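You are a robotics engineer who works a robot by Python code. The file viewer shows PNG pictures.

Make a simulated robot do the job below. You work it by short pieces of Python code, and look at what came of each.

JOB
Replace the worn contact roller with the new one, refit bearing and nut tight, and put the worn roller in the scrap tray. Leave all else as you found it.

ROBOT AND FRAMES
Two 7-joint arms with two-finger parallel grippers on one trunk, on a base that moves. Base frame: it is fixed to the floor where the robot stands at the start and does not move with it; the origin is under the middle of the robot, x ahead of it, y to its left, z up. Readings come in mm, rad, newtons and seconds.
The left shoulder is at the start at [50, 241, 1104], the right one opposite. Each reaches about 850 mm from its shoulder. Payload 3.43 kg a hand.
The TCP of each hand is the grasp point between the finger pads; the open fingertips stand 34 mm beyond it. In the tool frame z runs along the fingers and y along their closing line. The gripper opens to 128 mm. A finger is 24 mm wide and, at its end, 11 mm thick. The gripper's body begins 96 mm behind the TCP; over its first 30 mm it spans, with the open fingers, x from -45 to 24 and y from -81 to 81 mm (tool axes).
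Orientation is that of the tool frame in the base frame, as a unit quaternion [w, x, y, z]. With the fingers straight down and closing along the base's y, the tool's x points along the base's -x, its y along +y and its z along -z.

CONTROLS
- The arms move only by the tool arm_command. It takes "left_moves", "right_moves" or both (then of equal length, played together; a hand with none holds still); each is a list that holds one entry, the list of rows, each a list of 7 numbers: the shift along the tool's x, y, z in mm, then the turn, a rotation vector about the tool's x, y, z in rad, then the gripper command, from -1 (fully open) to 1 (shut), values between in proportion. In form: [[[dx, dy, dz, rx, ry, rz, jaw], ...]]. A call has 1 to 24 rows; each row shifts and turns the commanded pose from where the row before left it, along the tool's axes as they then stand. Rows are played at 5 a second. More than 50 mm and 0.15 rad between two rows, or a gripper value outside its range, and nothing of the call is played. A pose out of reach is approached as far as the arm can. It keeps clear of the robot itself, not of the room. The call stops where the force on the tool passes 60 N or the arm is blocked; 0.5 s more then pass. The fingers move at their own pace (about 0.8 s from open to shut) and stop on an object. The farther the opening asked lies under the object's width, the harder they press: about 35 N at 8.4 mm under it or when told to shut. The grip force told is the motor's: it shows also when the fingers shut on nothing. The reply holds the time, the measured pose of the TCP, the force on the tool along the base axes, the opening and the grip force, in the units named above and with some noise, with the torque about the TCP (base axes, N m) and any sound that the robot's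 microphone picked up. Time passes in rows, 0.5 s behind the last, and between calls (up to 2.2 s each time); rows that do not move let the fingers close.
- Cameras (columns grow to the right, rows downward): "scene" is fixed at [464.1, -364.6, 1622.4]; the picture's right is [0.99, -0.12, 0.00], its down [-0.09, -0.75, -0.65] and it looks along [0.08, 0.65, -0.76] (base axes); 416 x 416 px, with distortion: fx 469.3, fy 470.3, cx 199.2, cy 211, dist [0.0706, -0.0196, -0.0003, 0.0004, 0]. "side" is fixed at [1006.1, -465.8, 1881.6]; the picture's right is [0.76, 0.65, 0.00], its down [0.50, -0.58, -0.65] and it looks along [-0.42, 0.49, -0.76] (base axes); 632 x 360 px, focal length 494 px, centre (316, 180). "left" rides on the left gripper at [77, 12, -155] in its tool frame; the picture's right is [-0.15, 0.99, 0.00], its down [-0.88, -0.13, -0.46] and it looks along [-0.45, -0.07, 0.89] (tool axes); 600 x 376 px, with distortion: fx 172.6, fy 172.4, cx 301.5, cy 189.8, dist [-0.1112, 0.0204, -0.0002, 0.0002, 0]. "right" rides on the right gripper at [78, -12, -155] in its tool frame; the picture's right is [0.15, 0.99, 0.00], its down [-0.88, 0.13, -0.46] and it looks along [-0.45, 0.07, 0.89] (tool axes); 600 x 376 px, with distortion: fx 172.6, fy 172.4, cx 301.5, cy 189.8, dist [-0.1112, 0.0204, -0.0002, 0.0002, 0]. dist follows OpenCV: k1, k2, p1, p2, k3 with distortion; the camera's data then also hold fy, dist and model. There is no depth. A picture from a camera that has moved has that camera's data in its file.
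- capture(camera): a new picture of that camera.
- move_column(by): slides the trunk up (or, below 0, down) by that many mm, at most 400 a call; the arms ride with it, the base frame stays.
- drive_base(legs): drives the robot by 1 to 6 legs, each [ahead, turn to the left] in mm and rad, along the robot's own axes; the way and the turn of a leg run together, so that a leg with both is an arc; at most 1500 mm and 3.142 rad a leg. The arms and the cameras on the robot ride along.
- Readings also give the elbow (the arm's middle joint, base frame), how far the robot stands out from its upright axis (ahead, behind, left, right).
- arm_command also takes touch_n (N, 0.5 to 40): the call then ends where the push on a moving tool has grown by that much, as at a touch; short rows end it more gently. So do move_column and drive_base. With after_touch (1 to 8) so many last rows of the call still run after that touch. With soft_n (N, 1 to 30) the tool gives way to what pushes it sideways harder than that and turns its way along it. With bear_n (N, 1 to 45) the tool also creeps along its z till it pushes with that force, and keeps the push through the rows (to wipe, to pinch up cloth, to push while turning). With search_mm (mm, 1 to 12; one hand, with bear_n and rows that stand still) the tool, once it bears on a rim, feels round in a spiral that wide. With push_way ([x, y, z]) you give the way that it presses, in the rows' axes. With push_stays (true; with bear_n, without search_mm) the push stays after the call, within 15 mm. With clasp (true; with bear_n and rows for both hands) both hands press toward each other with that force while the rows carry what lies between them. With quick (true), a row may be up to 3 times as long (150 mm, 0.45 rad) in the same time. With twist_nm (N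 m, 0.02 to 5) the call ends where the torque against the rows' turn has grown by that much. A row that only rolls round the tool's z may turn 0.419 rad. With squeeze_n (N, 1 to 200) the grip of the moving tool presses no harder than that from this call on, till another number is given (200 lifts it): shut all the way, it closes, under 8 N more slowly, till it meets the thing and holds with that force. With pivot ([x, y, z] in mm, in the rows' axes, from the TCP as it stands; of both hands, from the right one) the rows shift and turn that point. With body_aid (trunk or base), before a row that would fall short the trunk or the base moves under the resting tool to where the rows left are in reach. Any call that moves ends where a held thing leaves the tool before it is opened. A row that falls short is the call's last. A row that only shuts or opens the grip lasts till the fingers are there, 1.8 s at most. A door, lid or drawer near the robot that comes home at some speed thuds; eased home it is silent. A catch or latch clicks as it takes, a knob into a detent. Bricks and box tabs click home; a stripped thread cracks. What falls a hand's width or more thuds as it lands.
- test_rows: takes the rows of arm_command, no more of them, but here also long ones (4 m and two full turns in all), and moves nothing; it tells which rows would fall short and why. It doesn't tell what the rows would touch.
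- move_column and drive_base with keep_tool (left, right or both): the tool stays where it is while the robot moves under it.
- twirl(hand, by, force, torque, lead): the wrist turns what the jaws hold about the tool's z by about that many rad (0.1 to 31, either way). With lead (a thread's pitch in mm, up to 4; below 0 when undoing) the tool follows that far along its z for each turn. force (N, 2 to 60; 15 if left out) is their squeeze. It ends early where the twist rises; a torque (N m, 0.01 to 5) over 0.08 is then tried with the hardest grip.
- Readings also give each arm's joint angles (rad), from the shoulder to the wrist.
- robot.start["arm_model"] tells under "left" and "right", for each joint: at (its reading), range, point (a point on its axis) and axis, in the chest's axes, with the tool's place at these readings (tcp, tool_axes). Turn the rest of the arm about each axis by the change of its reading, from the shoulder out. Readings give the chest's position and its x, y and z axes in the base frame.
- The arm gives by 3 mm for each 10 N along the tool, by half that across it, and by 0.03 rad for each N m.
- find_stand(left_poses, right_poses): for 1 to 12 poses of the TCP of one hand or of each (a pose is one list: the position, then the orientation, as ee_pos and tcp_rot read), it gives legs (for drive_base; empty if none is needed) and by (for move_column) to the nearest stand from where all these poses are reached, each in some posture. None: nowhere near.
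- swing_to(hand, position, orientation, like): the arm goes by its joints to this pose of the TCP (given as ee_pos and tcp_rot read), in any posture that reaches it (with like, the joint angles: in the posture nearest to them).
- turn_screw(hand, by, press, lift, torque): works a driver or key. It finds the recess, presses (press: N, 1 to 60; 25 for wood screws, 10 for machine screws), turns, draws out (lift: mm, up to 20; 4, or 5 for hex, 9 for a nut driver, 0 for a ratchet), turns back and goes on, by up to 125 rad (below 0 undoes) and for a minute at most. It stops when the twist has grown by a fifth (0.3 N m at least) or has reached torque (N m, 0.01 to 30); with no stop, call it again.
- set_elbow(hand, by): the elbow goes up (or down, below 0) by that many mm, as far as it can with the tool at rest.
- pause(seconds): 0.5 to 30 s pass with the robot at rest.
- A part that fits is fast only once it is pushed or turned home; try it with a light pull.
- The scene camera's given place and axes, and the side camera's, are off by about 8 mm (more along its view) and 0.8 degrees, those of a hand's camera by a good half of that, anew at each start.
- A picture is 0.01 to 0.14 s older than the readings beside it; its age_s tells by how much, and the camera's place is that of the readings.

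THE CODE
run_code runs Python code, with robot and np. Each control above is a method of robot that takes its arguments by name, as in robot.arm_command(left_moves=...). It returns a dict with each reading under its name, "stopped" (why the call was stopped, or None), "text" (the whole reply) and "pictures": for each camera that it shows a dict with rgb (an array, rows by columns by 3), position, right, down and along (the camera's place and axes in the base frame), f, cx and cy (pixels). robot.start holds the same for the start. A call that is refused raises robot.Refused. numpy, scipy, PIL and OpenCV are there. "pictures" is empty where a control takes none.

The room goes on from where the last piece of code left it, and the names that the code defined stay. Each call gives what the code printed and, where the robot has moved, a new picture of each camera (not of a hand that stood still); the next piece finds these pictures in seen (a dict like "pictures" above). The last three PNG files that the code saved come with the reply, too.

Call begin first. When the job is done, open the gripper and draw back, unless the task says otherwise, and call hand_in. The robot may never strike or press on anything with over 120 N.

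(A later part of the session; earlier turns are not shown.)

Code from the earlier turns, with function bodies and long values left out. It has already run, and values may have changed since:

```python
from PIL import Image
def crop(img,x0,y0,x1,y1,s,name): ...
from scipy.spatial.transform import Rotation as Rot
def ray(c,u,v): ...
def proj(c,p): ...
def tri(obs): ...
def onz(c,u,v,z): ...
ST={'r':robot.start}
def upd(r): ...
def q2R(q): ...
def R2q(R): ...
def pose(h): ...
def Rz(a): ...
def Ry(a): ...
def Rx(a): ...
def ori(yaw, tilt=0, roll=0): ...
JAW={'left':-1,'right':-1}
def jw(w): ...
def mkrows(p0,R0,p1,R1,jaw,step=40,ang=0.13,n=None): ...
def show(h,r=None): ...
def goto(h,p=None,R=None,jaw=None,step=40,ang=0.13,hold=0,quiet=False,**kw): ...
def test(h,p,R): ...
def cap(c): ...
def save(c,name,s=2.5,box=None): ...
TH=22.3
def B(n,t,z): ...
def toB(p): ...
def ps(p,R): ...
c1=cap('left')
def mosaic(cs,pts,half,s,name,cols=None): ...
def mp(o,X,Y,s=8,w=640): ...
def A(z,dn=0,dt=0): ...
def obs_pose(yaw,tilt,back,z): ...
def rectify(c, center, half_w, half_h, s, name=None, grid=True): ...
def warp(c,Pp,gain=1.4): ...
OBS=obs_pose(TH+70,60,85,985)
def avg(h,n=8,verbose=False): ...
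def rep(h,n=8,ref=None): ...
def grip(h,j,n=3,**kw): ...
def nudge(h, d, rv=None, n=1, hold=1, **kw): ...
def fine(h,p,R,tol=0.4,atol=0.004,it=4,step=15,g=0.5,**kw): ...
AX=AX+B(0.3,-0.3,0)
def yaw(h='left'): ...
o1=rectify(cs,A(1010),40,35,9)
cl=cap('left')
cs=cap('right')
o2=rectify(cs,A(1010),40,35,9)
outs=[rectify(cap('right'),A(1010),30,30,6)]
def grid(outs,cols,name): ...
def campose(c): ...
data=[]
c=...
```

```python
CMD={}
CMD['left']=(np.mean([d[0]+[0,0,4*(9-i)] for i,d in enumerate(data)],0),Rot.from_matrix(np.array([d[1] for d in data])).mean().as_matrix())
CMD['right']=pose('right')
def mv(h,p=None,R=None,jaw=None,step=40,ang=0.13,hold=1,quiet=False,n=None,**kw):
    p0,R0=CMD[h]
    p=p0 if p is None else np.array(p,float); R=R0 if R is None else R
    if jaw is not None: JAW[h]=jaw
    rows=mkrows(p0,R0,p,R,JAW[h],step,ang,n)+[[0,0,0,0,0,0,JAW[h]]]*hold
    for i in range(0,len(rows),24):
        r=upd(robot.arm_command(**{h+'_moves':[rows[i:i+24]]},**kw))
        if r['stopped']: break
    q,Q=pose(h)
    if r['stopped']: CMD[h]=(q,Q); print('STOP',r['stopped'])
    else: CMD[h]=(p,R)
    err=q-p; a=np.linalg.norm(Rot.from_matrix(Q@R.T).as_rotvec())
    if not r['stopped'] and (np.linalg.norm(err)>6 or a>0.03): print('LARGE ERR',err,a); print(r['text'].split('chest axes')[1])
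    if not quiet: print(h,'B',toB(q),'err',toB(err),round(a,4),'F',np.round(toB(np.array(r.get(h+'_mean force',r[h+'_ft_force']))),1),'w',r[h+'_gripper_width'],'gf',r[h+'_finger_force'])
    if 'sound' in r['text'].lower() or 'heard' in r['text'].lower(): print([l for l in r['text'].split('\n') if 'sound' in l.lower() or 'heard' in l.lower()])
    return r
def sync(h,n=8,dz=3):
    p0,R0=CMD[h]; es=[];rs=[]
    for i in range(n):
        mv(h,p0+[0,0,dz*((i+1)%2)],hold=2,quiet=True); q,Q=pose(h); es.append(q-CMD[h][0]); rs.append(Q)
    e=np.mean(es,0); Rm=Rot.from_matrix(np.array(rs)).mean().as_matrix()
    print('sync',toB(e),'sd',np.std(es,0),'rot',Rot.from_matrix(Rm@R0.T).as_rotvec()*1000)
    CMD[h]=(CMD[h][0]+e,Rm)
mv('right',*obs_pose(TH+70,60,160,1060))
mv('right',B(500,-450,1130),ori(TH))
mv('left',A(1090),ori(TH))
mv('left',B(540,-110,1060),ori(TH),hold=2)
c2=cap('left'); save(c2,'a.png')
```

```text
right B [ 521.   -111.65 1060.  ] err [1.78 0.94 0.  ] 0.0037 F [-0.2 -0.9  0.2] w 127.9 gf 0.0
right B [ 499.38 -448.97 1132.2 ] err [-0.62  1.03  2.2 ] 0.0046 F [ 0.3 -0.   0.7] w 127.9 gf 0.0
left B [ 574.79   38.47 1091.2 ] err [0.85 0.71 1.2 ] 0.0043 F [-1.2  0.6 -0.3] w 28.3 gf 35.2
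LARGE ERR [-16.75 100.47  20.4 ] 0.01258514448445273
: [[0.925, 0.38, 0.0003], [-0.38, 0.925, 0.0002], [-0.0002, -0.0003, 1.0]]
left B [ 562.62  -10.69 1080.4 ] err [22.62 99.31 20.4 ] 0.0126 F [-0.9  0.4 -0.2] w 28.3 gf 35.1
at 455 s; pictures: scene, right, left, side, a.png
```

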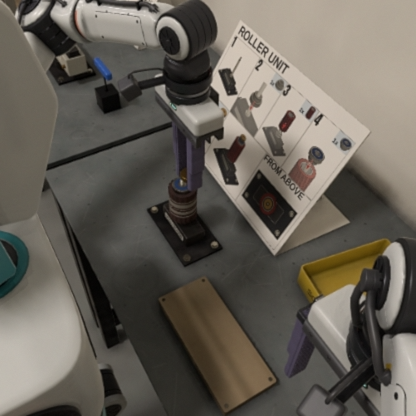

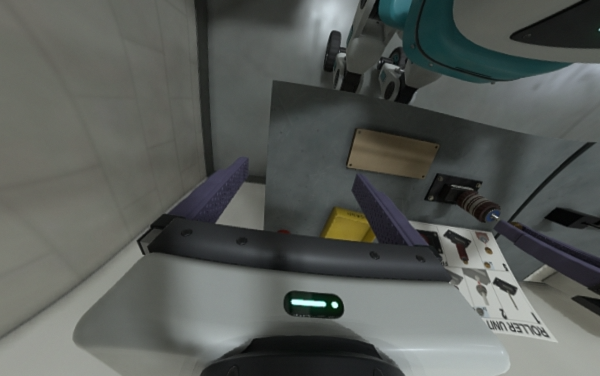

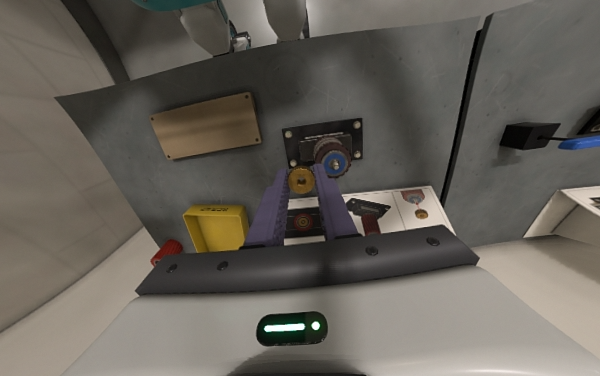

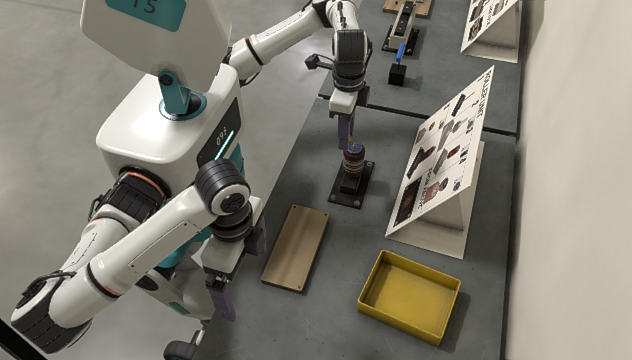

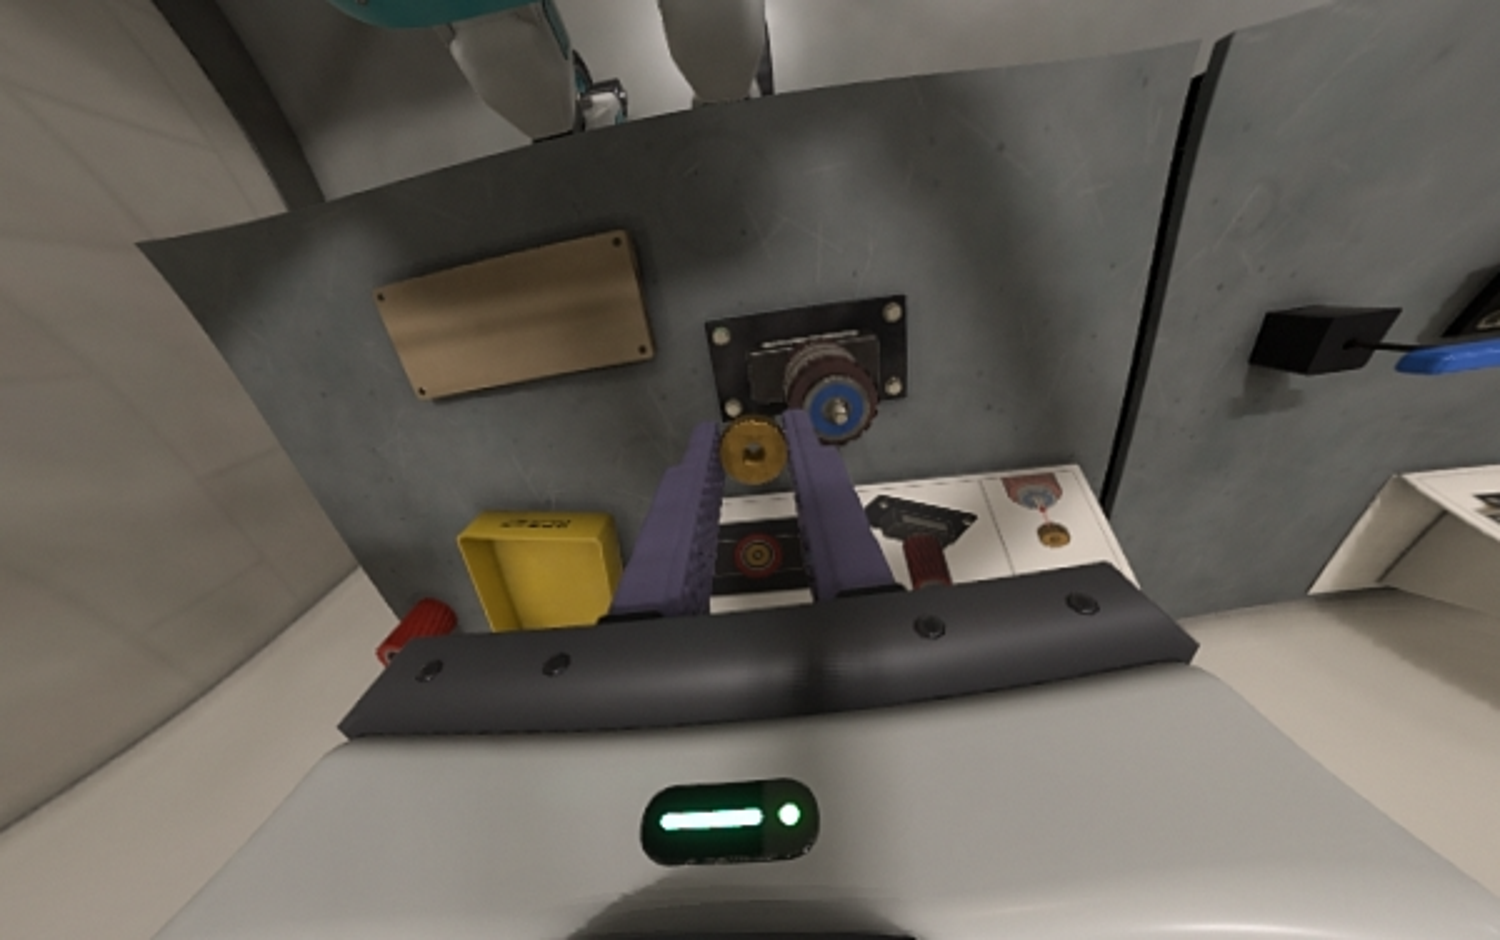

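```python
print(ST['r']['text'])
test('left',B(540,-110,1060),ori(TH))
f=lambda X,Y:(X/2.5-.5,Y/2.5-.5)
for a,b in [((460,77),(616,242)),((526,205),(642,350)),((175,149),(381,297)),((305,267),(422,391))]:
    p,e=tri([(c1,*f(*a)),(c2,*f(*b))]); print(toB(p),e)
```

```text
clock: 454.6
left_ee_pos: [524.6, 203.6, 1080.4]
left_tcp_rot: [0.004, -0.198, 0.98, -0.001]
left_ft_force: [-1.0, 0.0, -0.2]
left_moment: [0.0, -0.04, 0.0]
left_gripper_width: 28.3
left_finger_force: 35.1
left_joint angles: [-1.068, 2.559, 1.641, 1.735, 2.049, -1.824, 1.239]
left_elbow: [319.1, 407.6, 1228.8]
left hand out of reach, approached as far as the arm can: row 2 (row 2: joint 2 at its end (1 is at the shoulder); short by 27.0 mm and 0.0 rad)
right_ee_pos: [632.1, -226.4, 1132.3]
right_tcp_rot: [-0.001, -0.194, 0.981, 0.0]
right_ft_force: [0.0, -0.1, -0.4]
right_moment: [0.03, -0.03, 0.01]
right_gripper_width: 127.9
right_finger_force: 0.1
right_joint angles: [2.564, 1.059, -1.878, 1.852, -0.939, 1.979, -2.29]
right_elbow: [526.3, -476.4, 1238.6]
left joints allow a turn about the tool's z of: [4.189, -1.745]
trunk travel left (down, up): [-272.0, 129.0]
robot x, y, heading: [202.2, -67.1, 0.39]
stands out: [444.0, 280.0, 456.0, 570.0]
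chest position: [204.1, -68.1, 1099.8]
chest axes: [[0.925, 0.38, 0.0003], [-0.38, 0.925, 0.0002], [-0.0002, -0.0003, 1.0]]
left hand would fall short: row 1, 2, 3 (row 1: joint 2 at its end (1 is at the shoulder); short by 33.0 mm and 0.0 rad; another posture of the arm reaches the last pose; with body_aid the robot looks for a place from which the rows are in reach)
[ 455.11 -109.21  858.78] [0.2, 0.2]
[ 543.03 -109.49  856.25] [0.8, 0.8]
[ 457.21 -333.7   857.19] [0.1, 0.1]
[ 545.99 -337.67  852.71] [0.8, 0.8]
at 455 s; pictures: scene, side
```

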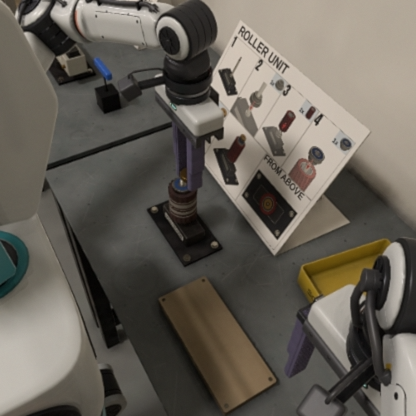

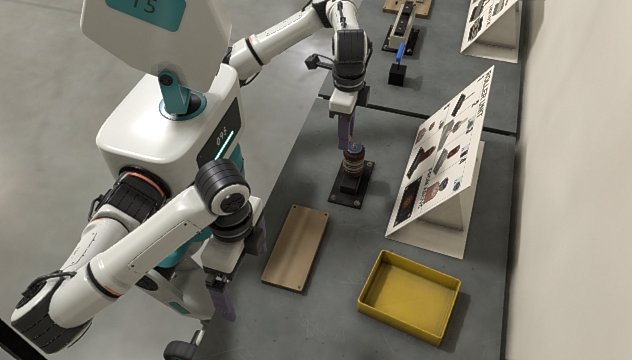

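```python
from scipy.optimize import least_squares
AM=robot.start['arm_model']
def fk(h,q,chest=None,full=False):
    m=AM[h]; R=np.eye(3); t=np.zeros(3); pts=[]
    for i in range(7):
        a=np.array(m['axis'][i]); a=a/np.linalg.norm(a); pt=np.array(m['point'][i])
        pts.append(R@pt+t)
        Ri=Rot.from_rotvec(a*(q[i]-m['at'][i])).as_matrix()
        t=t+R@(pt-Ri@pt); R=R@Ri
    p=R@np.array(m['tcp'])+t; Q=R@np.array(m['tool_axes']).T
    if chest is None: chest=(np.array(ST['r']['chest position']),np.array(ST['r']['chest axes']).T)
    cp,C=chest
    if full: return cp+C@p,C@Q,[cp+C@x for x in pts]
    return cp+C@p,C@Q
def ik(h,p,R,q0,chest=None,w=0.5):
    rg=np.array(AM[h]['range']); mid=rg.mean(1); hw=(rg[:,1]-rg[:,0])/2
    def f(q):
        a,Q=fk(h,q,chest); return np.r_[a-p,300*Rot.from_matrix(Q@R.T).as_rotvec(),w*((q-mid)/hw)**3]
    s=least_squares(f,np.clip(q0,rg[:,0]+1e-3,rg[:,1]-1e-3),bounds=(rg[:,0],rg[:,1]))
    return s.x,np.linalg.norm(s.fun[:6])
print(fk('left',ST['r']['left_joint angles'])[0],pose('left')[0])
q=np.array([2.3,0.7,-1.6,1.75,-1.0,1.8,-1.9])
for nm,p,R in [('hi',B(520,60,1150),ori(TH)),('unit',A(1015),ori(TH)),('unithi',A(1130),ori(TH)),('boardhi',B(520,-140,1060),ori(TH)),('board',B(520,-140,890),ori(TH)),('board2',B(520,-220,890),ori(TH)),('tray',B(770,-250,920),ori(TH-35,25))]:
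    q,e=ik('left',p,R,q); print(nm,q,round(e,1),toB(fk('left',q,full=True)[2][3]))
q=np.array(ST['r']['left_joint angles'])
for nm,p,R in [('unit',A(1015),ori(TH)),('unithi',A(1130),ori(TH)),('boardhi',B(520,-140,1060),ori(TH)),('board',B(520,-140,890),ori(TH)),('board2',B(520,-220,890),ori(TH))]:
    q,e=ik('left',p,R,q); print(nm,q,round(e,1),toB(fk('left',q,full=True)[2][3]))
```

```text
[ 525.03  203.12 1081.04] [ 524.6  203.6 1080.4]
hi [ 2.44  0.75 -1.73  1.75 -0.86  1.88 -2.08] 0.0 [ 369.9   298.34 1280.93]
unit [ 2.12  0.74 -1.77  1.86 -1.13  1.63 -2.05] 0.0 [ 421.06  295.17 1223.73]
unithi [ 2.36  0.63 -1.78  1.6  -0.93  1.82 -2.16] 0.0 [ 400.57  268.49 1281.84]
boardhi [ 2.22  0.24 -1.67  1.68 -0.93  1.57 -1.73] 0.0 [ 457.17  153.75 1284.29]
board [ 1.85  0.24 -1.77  1.89 -1.34  1.37 -1.55] 0.0 [ 507.69  155.26 1181.17]
board2 [ 1.82 -0.01 -1.73  1.64 -1.33  1.39 -1.53] 0.0 [ 513.45   76.6  1174.58]
tray [ 1.67 -0.08 -1.63  0.96 -1.64  1.18 -2.68] 0.0 [ 518.7    55.39 1130.32]
unit [-0.78  2.47  1.07  1.86  2.15 -1.46  1.  ] 0.0 [ 397.75  280.44 1273.1 ]
unithi [-0.66  2.54  1.18  1.6   2.3  -1.73  0.91] 0.0 [ 381.85  261.03 1305.39]
boardhi [-1.    2.57  1.57  1.98  2.13 -1.49  1.43] 81.2 [ 440.44  252.89 1246.66]
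board [-1.15  2.57  1.27  2.15  1.82 -1.17  1.49] 83.8 [ 462.17  253.67 1204.49]
board2 [-1.15  2.57  1.29  2.17  1.82 -1.06  1.52] 146.9 [ 462.06  253.57 1204.91]
at 455 s; pictures: none, as the robot has not moved
```

```python
CMD['left']=pose('left')
mv('left',B(570,40,1130),ori(TH))
mv('left',B(520,120,1200),ori(TH))
q0=np.array(ST['r']['left_joint angles']); q1,e=ik('left',B(520,120,1200),ori(TH),np.array([2.44,0.75,-1.73,1.75,-0.86,1.88,-2.08])); print(q0,q1,e)
for s in np.linspace(0,1,9):
    p,R,pts=fk('left',q0+(q1-q0)*s,full=True); print(toB(p),toB(pts[3]),toB(pts[5]),R[:,2])
```

```text
left B [ 569.58   39.74 1131.3 ] err [-0.42 -0.26  1.3 ] 0.0031 F [-0.2  0.3 -0.9] w 28.3 gf 34.9
left B [ 519.84  121.64 1199.4 ] err [-0.16  1.64 -0.6 ] 0.0094 F [ 0.5 -0.5 -0.2] w 28.3 gf 34.8
[-0.5   2.36  1.21  1.58  2.33 -2.    0.81] [ 2.62  0.8  -1.88  1.59 -0.83  2.01 -2.29] 0.001815958653640628
[ 521.31  121.56 1200.71] [ 329.18  307.14 1302.06] [ 523.16  121.08 1436.7 ] [-0.01 -0.   -1.  ]
[ 623.53  248.85 1273.84] [ 245.61  350.41 1283.31] [ 469.33  242.03 1452.36] [ 0.59  0.27 -0.76]
[ 645.18  402.52 1368.65] [ 194.33  383.81 1228.38] [ 421.46  350.06 1422.42] [ 0.79  0.57 -0.23]
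[ 630.11  477.99 1431.85] [ 188.89  404.59 1162.74] [ 412.72  417.14 1363.04] [0.75 0.59 0.29]
[ 626.98  422.98 1470.8 ] [ 225.62  411.09 1115.29] [ 450.61  427.05 1314.05] [0.7  0.27 0.66]
[ 612.64  252.03 1475.13] [ 284.68  403.13 1107.36] [ 508.5   380.51 1306.78] [ 0.61 -0.34  0.71]
[ 564.15   65.56 1394.65] [ 337.74  381.96 1144.69] [ 548.17  294.8  1340.9 ] [ 0.43 -0.87  0.23]
[ 528.92    8.85 1251.77] [ 358.76  349.93 1215.79] [ 549.82  198.04 1391.3 ] [ 0.22 -0.78 -0.59]
[ 520.  120. 1200.] [ 332.97  309.87 1296.96] [ 520.03  120.   1436.  ] [ 0. -0. -1.]
at 457 s; pictures: scene, left, side
```

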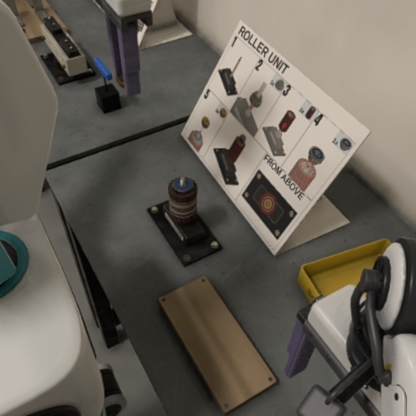

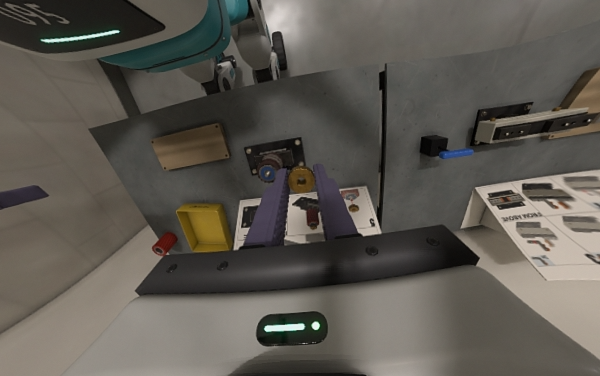

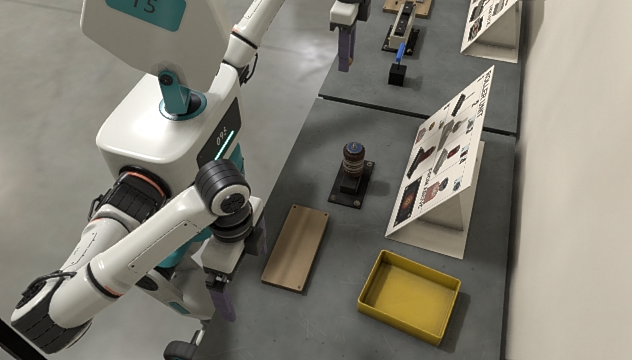

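```python
pt=B(540,60,1170)
q1,e=ik('left',pt,ori(TH),np.array([2.5,0.75,-1.8,1.6,2.3,-1.9,0.9])); print(q0,q1,e)
for s in np.linspace(0,1,9):
    p,R,pts=fk('left',q0+(q1-q0)*s,full=True); print(toB(p),toB(pts[3]),toB(pts[5]),R[:,2])
try:
    r=upd(robot.swing_to(hand='left',position=pt.tolist(),orientation=R2q(ori(TH)),like=q1.tolist())); print(r['text'])
except robot.Refused as ex: print('refused',ex)
```

```text
[-0.5   2.36  1.21  1.58  2.33 -2.    0.81] [ 2.44  0.7  -1.74  1.62  2.27 -1.92  1.  ] 0.0011690823088171879
[ 521.31  121.56 1200.71] [ 329.18  307.14 1302.06] [ 523.16  121.08 1436.7 ] [-0.01 -0.   -1.  ]
[ 495.28  218.72 1214.44] [ 248.99  352.64 1279.56] [ 472.94  243.83 1448.03] [ 0.13 -0.06 -0.99]
[ 470.15  282.81 1191.71] [ 201.28  386.77 1222.44] [ 430.02  350.68 1414.15] [ 0.27 -0.2  -0.94]
[ 470.77  299.73 1150.57] [ 199.08  406.62 1155.3 ] [ 426.18  414.1  1352.14] [ 0.36 -0.38 -0.85]
[ 496.87  269.56 1120.13] [ 239.13  410.51 1106.18] [ 467.78  418.09 1301.21] [ 0.35 -0.54 -0.77]
[ 527.6   206.57 1115.52] [ 302.67  398.28 1096.28] [ 528.09  363.19 1292.06] [ 0.25 -0.61 -0.75]
[ 543.71  134.59 1129.7 ] [ 362.36  371.36 1132.25] [ 568.67  266.23 1323.97] [ 0.11 -0.56 -0.82]
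[ 544.12   79.33 1148.22] [ 392.34  332.37 1204.23] [ 569.53  155.13 1370.27] [ 0.02 -0.34 -0.94]
[ 540.   60. 1170.] [ 376.96  284.55 1290.2 ] [ 539.97   60.05 1406.  ] [ 0. -0. -1.]
refused it found no way there; nothing moved
at 457 s; pictures: scene, side
```

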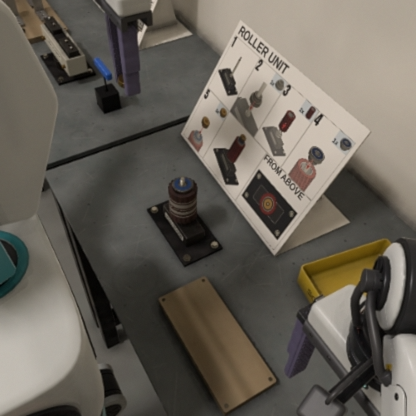

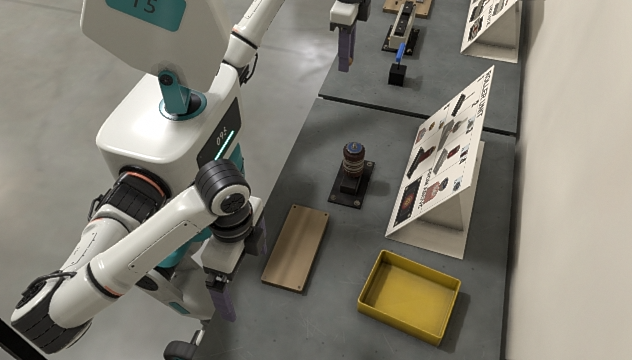

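```python
for s in (0.25,0.5,0.75,1.0):
    qq=q0+(q1-q0)*s; p,R=fk('left',qq)
    try:
        r=upd(robot.swing_to(hand='left',position=p.tolist(),orientation=R2q(R),like=qq.tolist()))
        print(qq,np.array(r['left_joint angles']),toB(pose('left')[0]),r['stopped'],r['left_gripper_width'])
        if r['stopped']: break
    except robot.Refused as ex: print('refused',ex); break
CMD['left']=pose('left')
```

```text
[ 0.24  1.94  0.47  1.59  2.32 -1.98  0.86] [ 0.24  1.95  0.46  1.59  2.32 -1.98  0.85] [ 470.59  282.24 1191.6 ] None 28.3
[ 0.97  1.53 -0.26  1.6   2.3  -1.96  0.91] [ 0.5   1.79 -0.04  1.6   2.49 -1.78  0.71] [ 497.48  269.27 1119.2 ] None 28.3
refused it found no way there; nothing moved
at 460 s; pictures: scene, left, side
```

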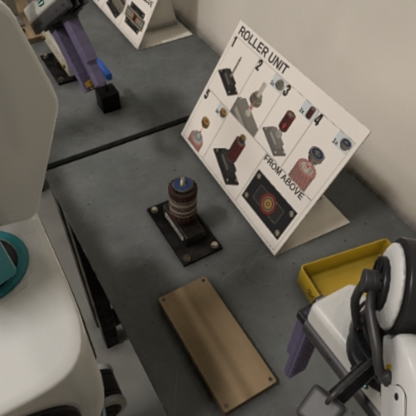

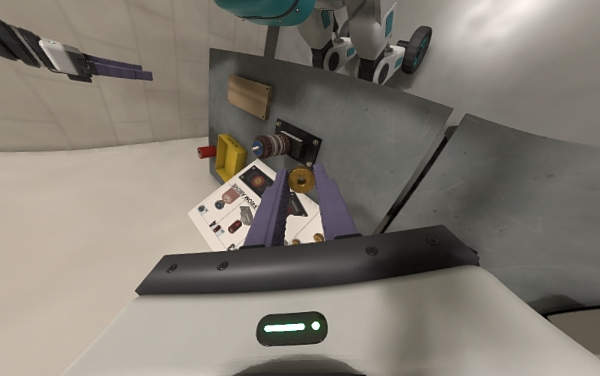

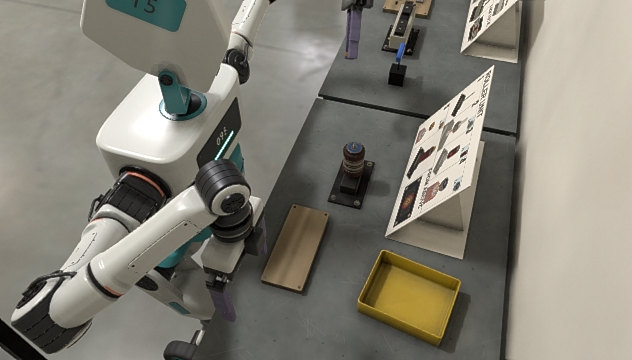

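```python
qn=np.array(ST['r']['left_joint angles'])
for s in np.linspace(0,1,7):
    p,R,pts=fk('left',qn+(q1-qn)*s,full=True); print(toB(p),toB(pts[3]),R[:,2])
for s in (1.0,0.85,0.7,0.6,0.5):
    qq=qn+(q1-qn)*s; p,R=fk('left',qq)
    try:
        r=upd(robot.swing_to(hand='left',position=p.tolist(),orientation=R2q(R),like=qq.tolist()))
        print(s,qq,np.array(r['left_joint angles']),toB(pose('left')[0]),r['stopped'],r['left_gripper_width']); break
    except robot.Refused as ex: print(s,'refused',ex)
CMD['left']=pose('left')
```

```text
[ 497.34  269.04 1120.66] [ 198.49  403.75 1168.34] [ 0.36 -0.53 -0.77]
[ 507.11  253.02 1099.34] [ 221.93  410.95 1117.67] [ 0.36 -0.64 -0.68]
[ 526.    210.19 1092.56] [ 270.7   405.96 1092.14] [ 0.28 -0.71 -0.65]
[ 541.07  154.81 1101.73] [ 327.92  389.35 1101.3 ] [ 0.16 -0.7  -0.7 ]
[ 546.06  102.93 1119.81] [ 374.37  362.36 1144.86] [ 0.04 -0.58 -0.82]
[ 543.99   68.44 1141.3 ] [ 393.81  326.71 1213.08] [-0.01 -0.33 -0.94]
[ 540.06   59.85 1169.52] [ 377.02  284.37 1289.75] [-0.  0. -1.]
1.0 refused it found no way there; nothing moved
0.85 refused it found no way there; nothing moved
0.7 refused it found no way there; nothing moved
0.6 [ 1.66  1.13 -1.06  1.61  2.36 -1.86  0.88] [ 1.66  1.14 -1.06  1.62  2.35 -1.86  0.88] [ 545.01  123.21 1112.2 ] None 28.3
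at 463 s; pictures: scene, left, side
```

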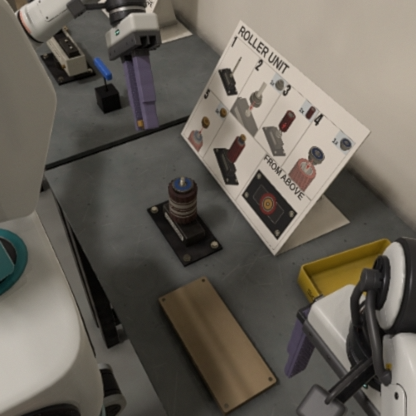

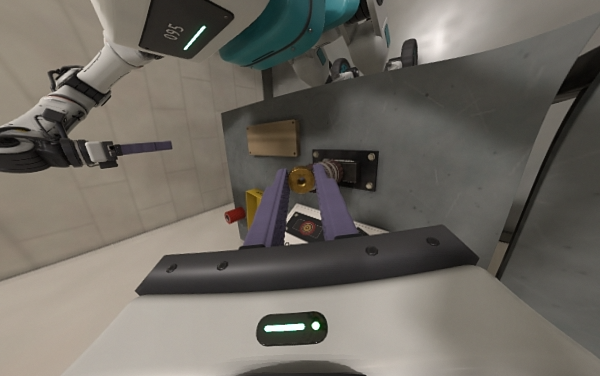

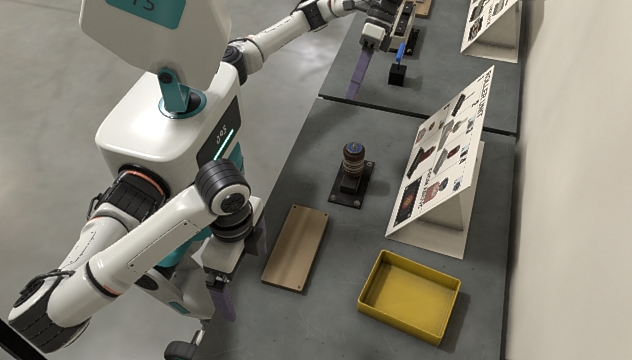

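```python
_mv=mv
def mv(h,*a,**k):
    r=_mv(h,*a,**k)
    if 'out of reach' in r['text']:
        print([l for l in r['text'].split('\n') if 'out of reach' in l]); CMD[h]=pose(h); raise RuntimeError('short')
    return r
mv('left',B(540,20,1110),ori(TH)); print(ST['r']['left_joint angles'])
mv('left',B(500,-215,1080),ori(TH)); print(ST['r']['left_joint angles'])
mv('left',B(500,-215,915),ori(TH)); print(ST['r']['left_joint angles'])
sync('left',6)
mv('left',B(500,-215,905),ori(TH))
r=mv('left',B(500,-215,880),ori(TH),step=1.2,hold=0,touch_n=2.5)
print(r['text'])
save(cap('left'),'b.png',10,(260,140,350,220))
```

```text
left B [ 538.29   20.37 1111.3 ] err [-1.71  0.37  1.3 ] 0.0137 F [-0.1 -0.4 -0.2] w 28.3 gf 35.0
[2.115, 0.679, -1.449, 1.785, 2.11, -1.895, 1.223]
left B [ 498.72 -216.32 1082.6 ] err [-1.28 -1.32  2.6 ] 0.0093 F [ 1.2  0.1 -0.4] w 28.3 gf 35.4
[2.176, 0.003, -1.525, 1.487, 2.168, -1.649, 1.522]
left B [ 498.95 -217.06  916.9 ] err [-1.05 -2.06  1.9 ] 0.0086 F [ 0.1  0.1 -1.3] w 28.3 gf 34.9
[1.948, -0.012, -1.763, 1.717, 1.92, -1.328, 1.648]
sync [-1.74 -2.83  1.72] sd [0.4  0.38 0.49] rot [-5.12 -5.09 -3.97]
left B [ 503.14 -213.16  906.1 ] err [3.14 1.84 1.1 ] 0.0045 F [-0.2 -0.9 -1. ] w 28.3 gf 34.7
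STOP stopped in row 5 (left hand): the force on the tool changed by as much as was asked; the commanded pose now lies on the row's line, as far along as the tool got
left B [ 499.95 -214.88  902.4 ] err [-0.05  0.12 22.4 ] 0.0033 F [ 0.1 -0.2  0.4] w 28.3 gf 34.7
clock: 475.0
left_ee_pos: [544.1, -9.1, 902.4]
left_tcp_rot: [0.0, -0.192, 0.981, -0.001]
left_ft_force: [0.2, -0.1, 0.4]
left_moment: [0.02, -0.02, 0.01]
left_gripper_width: 28.3
left_finger_force: 34.7
left_joint angles: [1.916, -0.01, -1.784, 1.717, 1.895, -1.316, 1.646]
left_elbow: [438.6, 266.2, 1208.8]
right_ee_pos: [632.1, -225.5, 1131.7]
right_tcp_rot: [-0.001, -0.194, 0.981, 0.0]
right_ft_force: [-0.7, 0.4, 0.6]
right_moment: [-0.02, -0.02, 0.03]
right_gripper_width: 127.9
right_finger_force: 0.1
right_joint angles: [2.567, 1.066, -1.894, 1.868, -0.942, 1.965, -2.29]
right_elbow: [529.4, -477.4, 1244.2]
left joints allow a turn about the tool's z of: [4.712, -1.571]
trunk travel left (down, up): [-277.0, 124.0]
robot x, y, heading: [202.3, -67.1, 0.39]
stands out: [405.0, 280.0, 293.0, 571.0]
chest position: [203.0, -67.8, 1106.2]
chest axes: [[0.925, 0.38, 0.0], [-0.38, 0.925, 0.0], [0.0, 0.0, 1.0]]
stopped in row 5 (left hand): the force on the tool changed by as much as was asked; the commanded pose now lies on the row's line, as far along as the tool got
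at 475 s; pictures: scene, left, side, b.png
```

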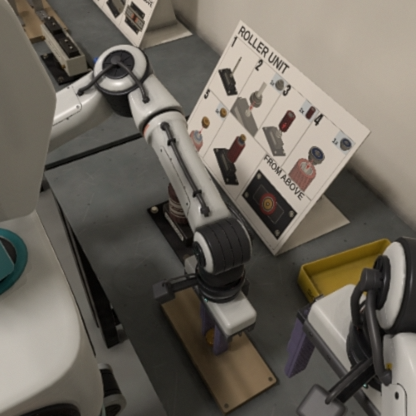

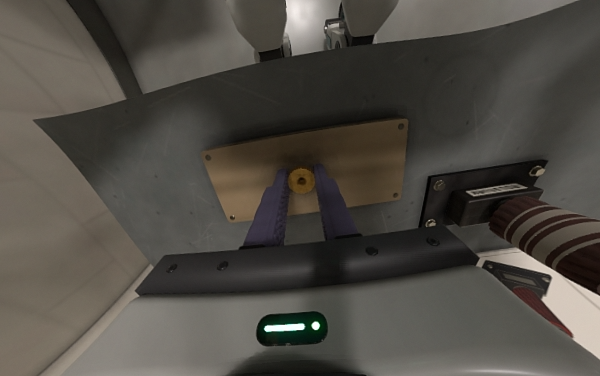

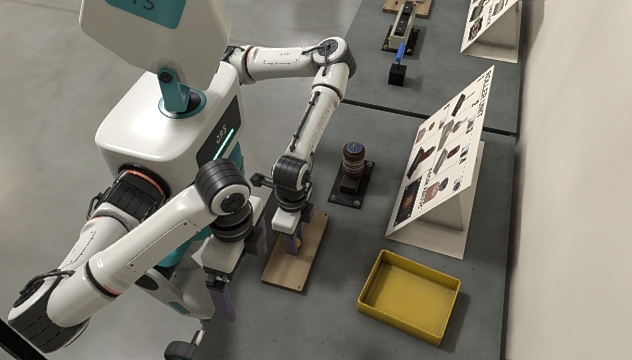

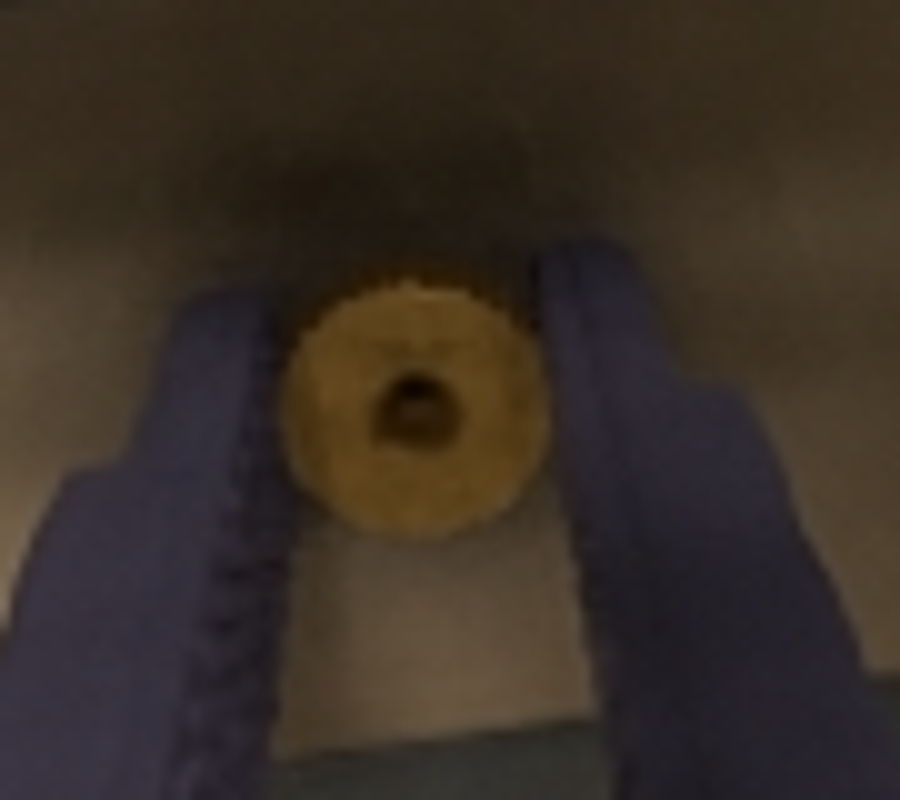

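```python
def probe(h,dz=1.0,fmax=2.0,nmax=25,base=None,verbose=True):
    for i in range(nmax):
        r=mv(h,CMD[h][0]+[0,0,-dz],hold=3,quiet=True)
        F=np.array(r.get(h+'_mean force',r[h+'_ft_force']))
        if verbose: print(round(CMD[h][0][2],1),toB(pose(h)[0]),np.round(toB(F),1))
        if r['stopped'] or F[2]>fmax: return True
    return False
probe('left',1.0,1.5,16)
```

```text
901.4 [ 499.95 -214.88  902.4 ] [-0.   0.2  3. ]
at 476 s; pictures: scene, side
```

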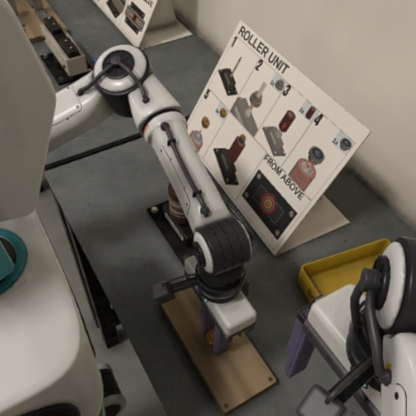

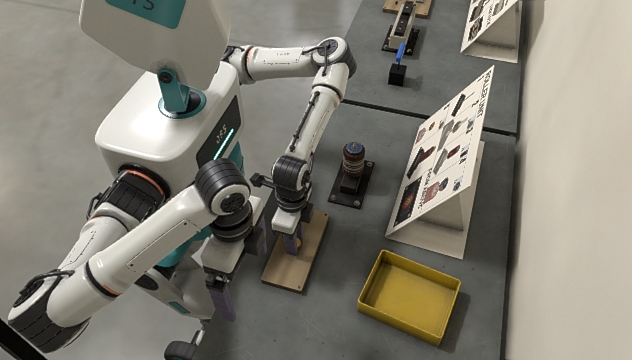

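```python
mv('left',CMD['left'][0]+[0,0,1.2],hold=2)
NUTP=CMD['left'][0].copy(); NUTR=CMD['left'][1].copy()
grip('left',jw(34),3); grip('left',jw(55),3)
cn=cap('left'); save(cn,'b.png',10,(260,140,350,220))
mv('left',NUTP+[0,0,60],step=15)
mv('left',B(500,-215,1080),ori(TH))
mv('left',A(1080),ori(TH))
mv('left',A(1060),ori(TH-105),hold=3)
print(ST['r']['left_joint angles'])
mv('right',*obs_pose(TH+70,60,200,1040))
mv('right',*OBS,step=25,hold=3)
rectify(cap('right'),A(1000),50,50,8,'a.png');
```

```text
left B [ 499.95 -214.88  902.4 ] err [ 0.   0.  -0.2] 0.002 F [-0.1  0.1  0.5] w 28.3 gf 34.5
left B [ 501.09 -213.94  963.1 ] err [1.14 0.94 0.5 ] 0.002 F [ 0.  -0.2  0. ] w 55.4 gf 0.1
left B [ 500.85 -214.81 1080.5 ] err [0.85 0.19 0.5 ] 0.0056 F [0.4 0.1 0.2] w 55.4 gf 0.0
left B [ 573.29   37.46 1081.1 ] err [-0.65 -0.3   1.1 ] 0.0052 F [-0.8 -0.1  0.6] w 55.4 gf 0.1
left B [ 575.03   38.26 1061.8 ] err [1.09 0.5  1.8 ] 0.0034 F [-0.1  0.1  0.2] w 55.4 gf 0.1
[1.995, 0.716, -1.492, 1.782, 1.97, -1.845, -0.696]
right B [ 503.11 -148.95 1040.9 ] err [-2.43  1.23  0.9 ] 0.0038 F [-0.1  0.  -0.9] w 127.9 gf 0.0
right B [545.32 -41.53 986.1 ] err [-0.64  2.68  1.1 ] 0.0054 F [ 0.3  0.1 -0.1] w 127.9 gf 0.1
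at 492 s; pictures: scene, right, left, side, b.png, a.png
```

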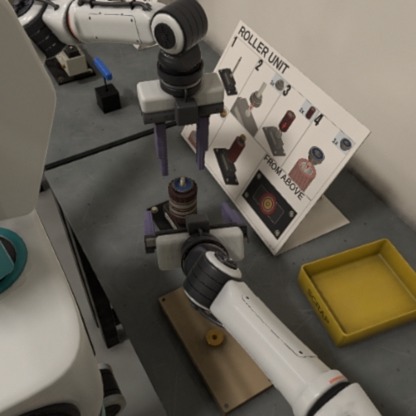

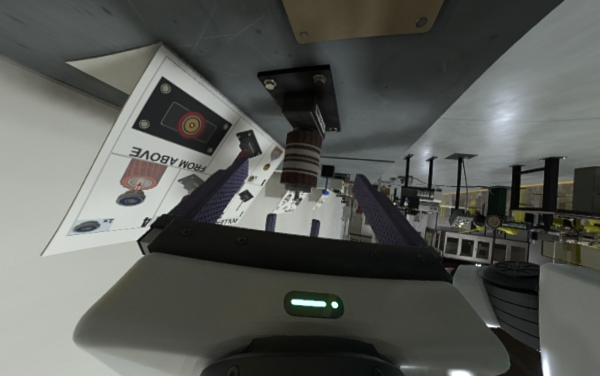

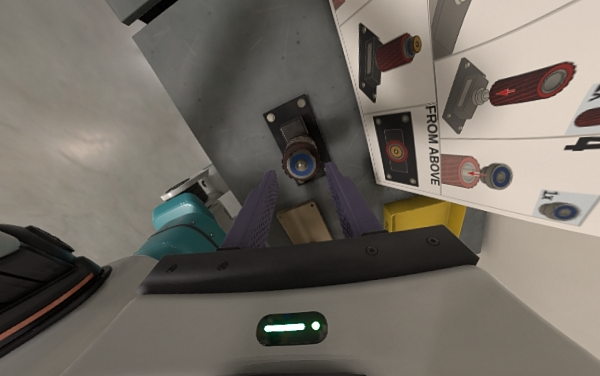

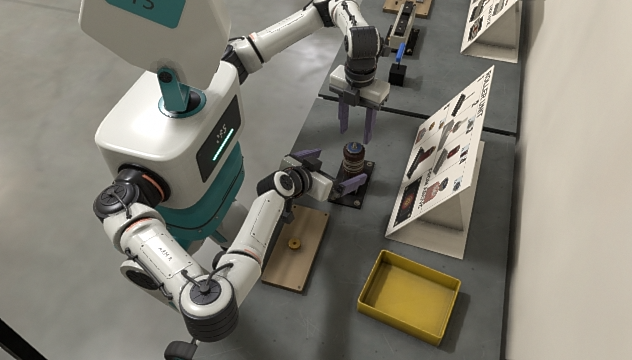

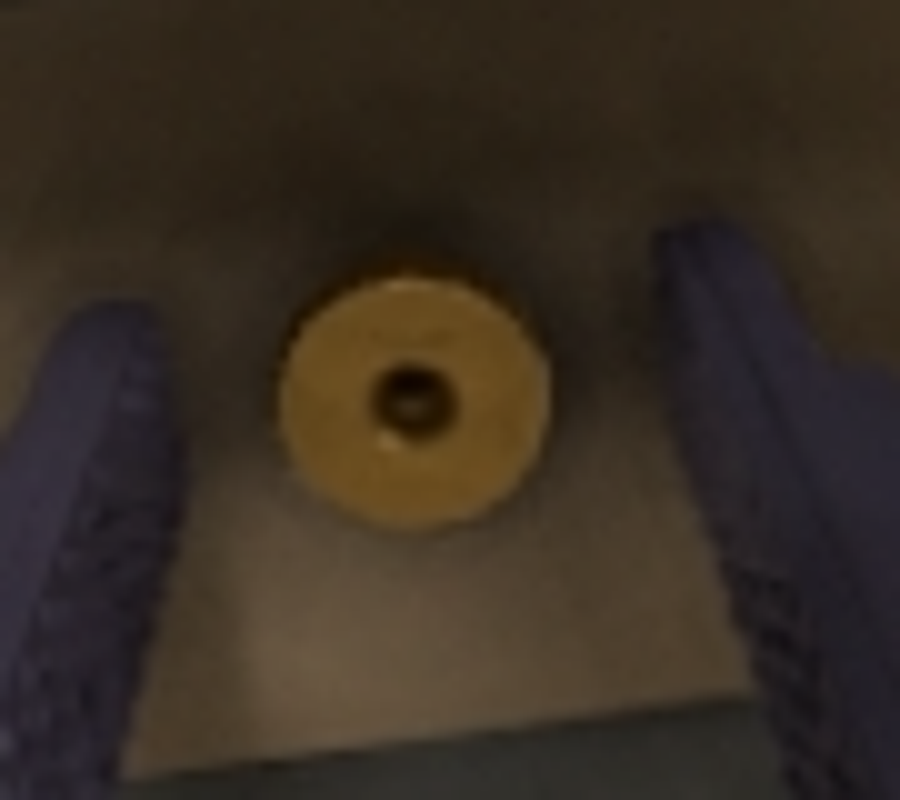

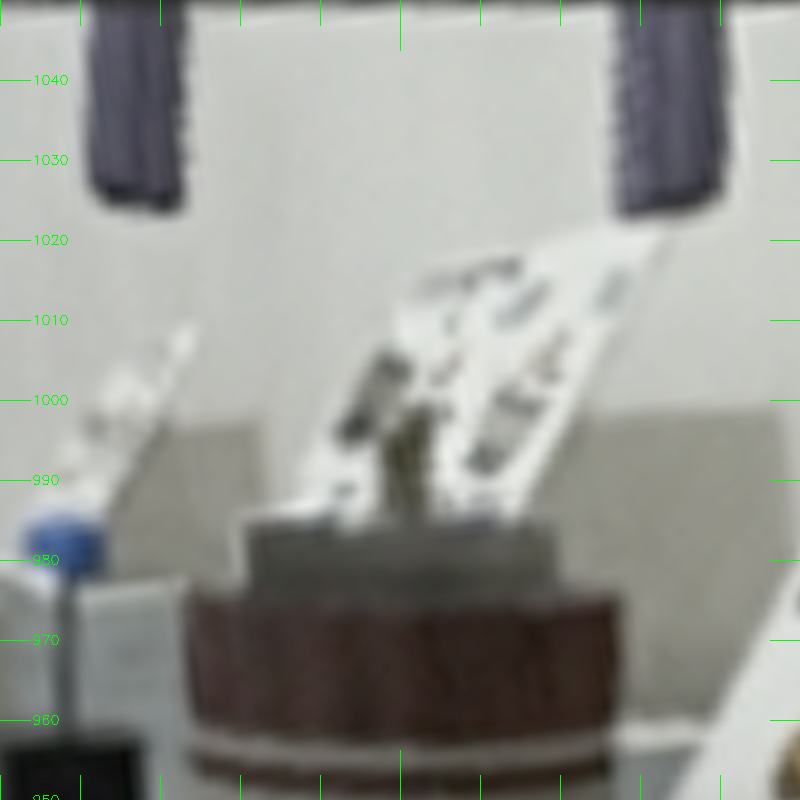

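```python
mv('left',A(1030),ori(TH-105),jaw=jw(47),step=15,hold=3)
sync('left',6)
mv('left',A(1016),ori(TH-105),step=5,hold=3)
outs=[rectify(cap('right'),A(995),40,35,8)]
ok=probe('left',1.0,1.2,8)
mv('left',CMD['left'][0]+[0,0,1.3],hold=2)
grip('left',1,6,squeeze_n=200); rep('left',2)
outs.append(rectify(cap('right'),A(995),40,35,8)); grid(outs,2,'a.png')
cb=cap('left'); save(cb,'b.png',10,(260,140,350,220))
BRG0=CMD['left']; print(toB(BRG0[0]-AX))
```

```text
left B [ 575.52   39.47 1031.3 ] err [1.58 1.7  1.3 ] 0.0047 F [ 0.  -0.1 -0.4] w 47.2 gf 0.1
sync [0.52 0.32 0.53] sd [0.31 0.55 0.55] rot [1.32 1.5  4.22]
left B [ 573.84   39.07 1015.2 ] err [-0.1   1.31 -0.8 ] 0.0047 F [-0.1 -0.  -0.1] w 47.2 gf 0.1
1015.0 [ 575.56   38.26 1015.7 ] [0.1 0.1 0.3]
1014.0 [ 574.86   38.12 1014.1 ] [-0.3  0.  -0.2]
1013.0 [ 574.09   37.57 1012.5 ] [-0.3 -0.4  0.2]
1012.0 [ 574.02   37.38 1012.4 ] [-0.  -0.2  1.8]
left B [ 574.28   38.03 1013.5 ] err [0.34 0.27 0.2 ] 0.0047 F [0.5 0.1 0.8] w 47.5 gf 0.1
left p [ 517.3  253.1 1013.8] dB [   0.71    0.11 1013.8 ] z [-0.003, 0.0026, -1.0] yaw -105.1 F_B [0.16 0.22 2.54] M [-0.015, 0.065, 0.015] w 39.2 gf 35.1
[   0.     0.  1013.3]
at 506 s; pictures: scene, left, side, a.png, b.png
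```

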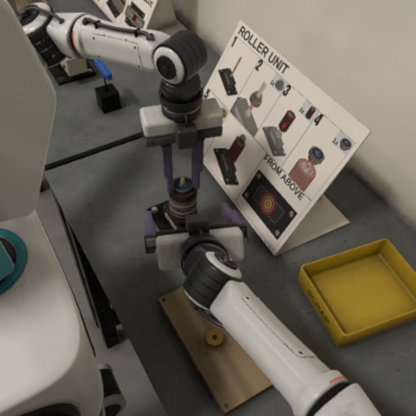

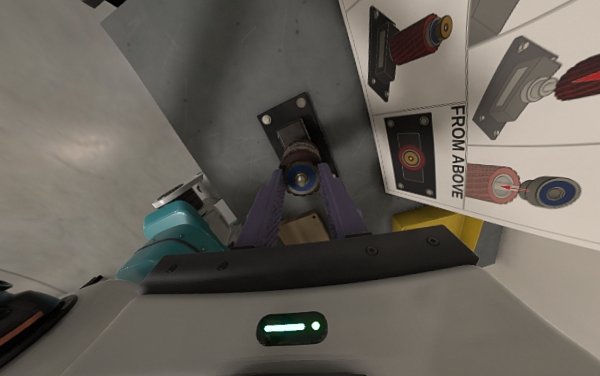

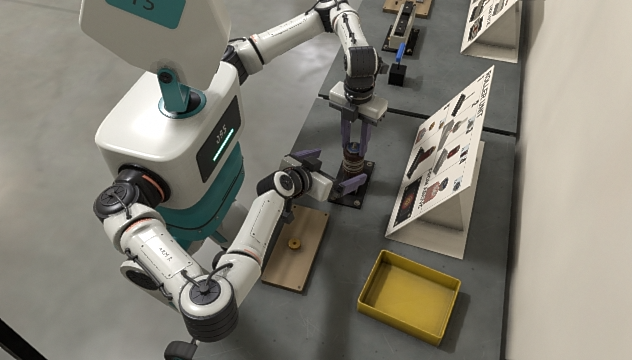

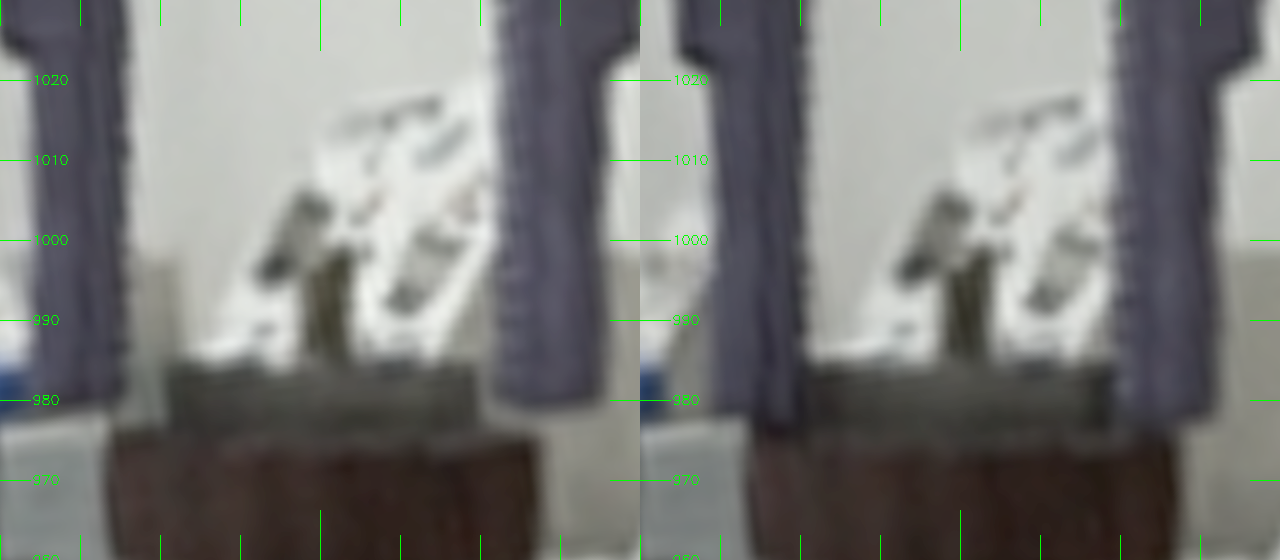

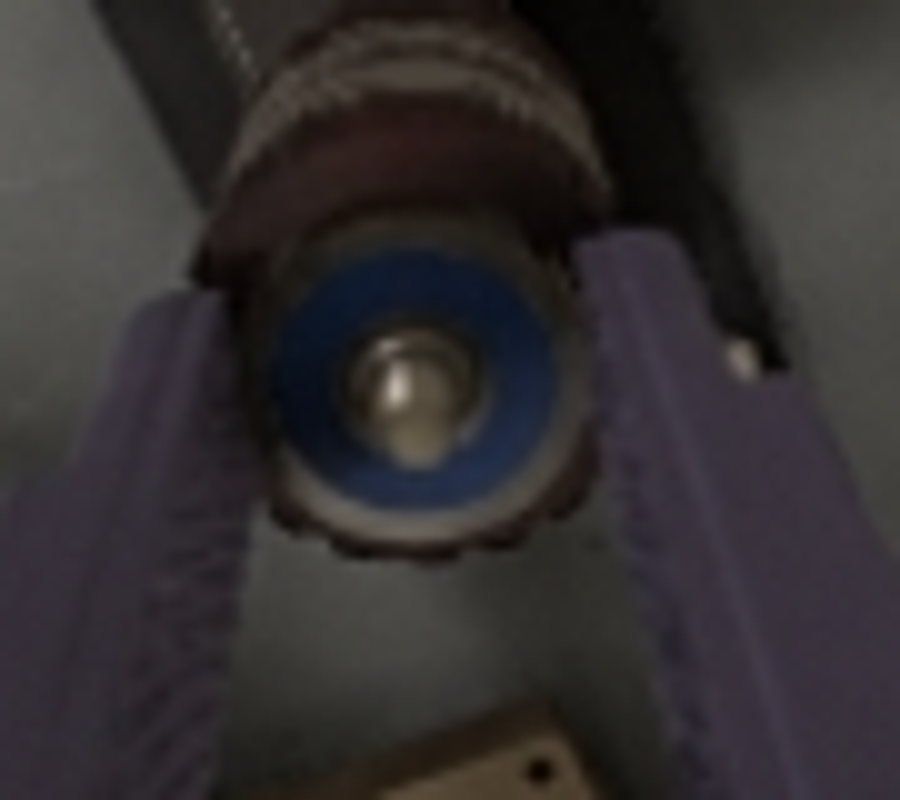

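```python
outs=[]
for i,dz in enumerate([1,1,1.5,1.5,2,2,3,3,3,3,4,4,4,4,5,5]):
    r=mv('left',CMD['left'][0]+[0,0,dz],hold=2,quiet=True); F=toB(np.array(r.get('left_mean force',r['left_ft_force'])))
    print(round(CMD['left'][0][2],1),toB(pose('left')[0]-AX),F,r['left_gripper_width'])
    if i%2==1: outs.append(rectify(cap('right'),A(1005),35,42,5))
    if r['stopped'] or F[2]<-8: break
grid(outs,4,'a.png')
cb2=cap('left'); save(cb2,'b.png',10,(260,140,350,220))
```

```text
1014.3 [   0.62    0.15 1013.8 ] [-0.13  0.08  0.65] 39.2
1015.3 [   0.53    0.19 1015.2 ] [ 0.39  0.15 -1.23] 39.2
1016.8 [   1.2     0.78 1017.6 ] [-0.03 -0.06 -0.98] 39.2
1018.3 [  -0.21   -0.81 1018.9 ] [-0.01 -0.27 -0.99] 39.2
1020.3 [  -0.05    0.1  1020.5 ] [-0.41  0.15 -1.03] 39.2
1022.3 [   1.06    0.18 1022.3 ] [ 0.16 -0.22 -1.28] 39.2
1025.3 [   1.69   -0.4  1024.9 ] [ 0.28 -0.37 -1.24] 39.2
1028.3 [   0.99   -0.   1028.1 ] [ 0.81 -0.58 -0.95] 39.2
1031.3 [   0.68    0.56 1031.3 ] [ 1.86 -1.32 -1.35] 39.2
1034.3 [  -0.25    0.4  1035.  ] [-0.    0.28 -1.22] 39.2
1038.3 [   0.74   -0.87 1039.1 ] [ 0.02  0.22 -1.05] 39.2
1042.3 [   0.84   -1.67 1041.6 ] [ 0.33  0.03 -0.72] 39.2
1046.3 [   0.25    0.84 1046.  ] [ 0.21 -0.09 -0.69] 39.2
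1050.3 [   0.35    0.8  1050.1 ] [-0.06  0.39 -1.27] 39.2
1055.3 [  -1.02   -0.15 1056.3 ] [ 0.01  0.23 -1.13] 39.2
1060.3 [   1.05    0.95 1060.7 ] [ 0.01  0.09 -0.62] 39.2
at 517 s; pictures: scene, left, side, a.png, b.png
```

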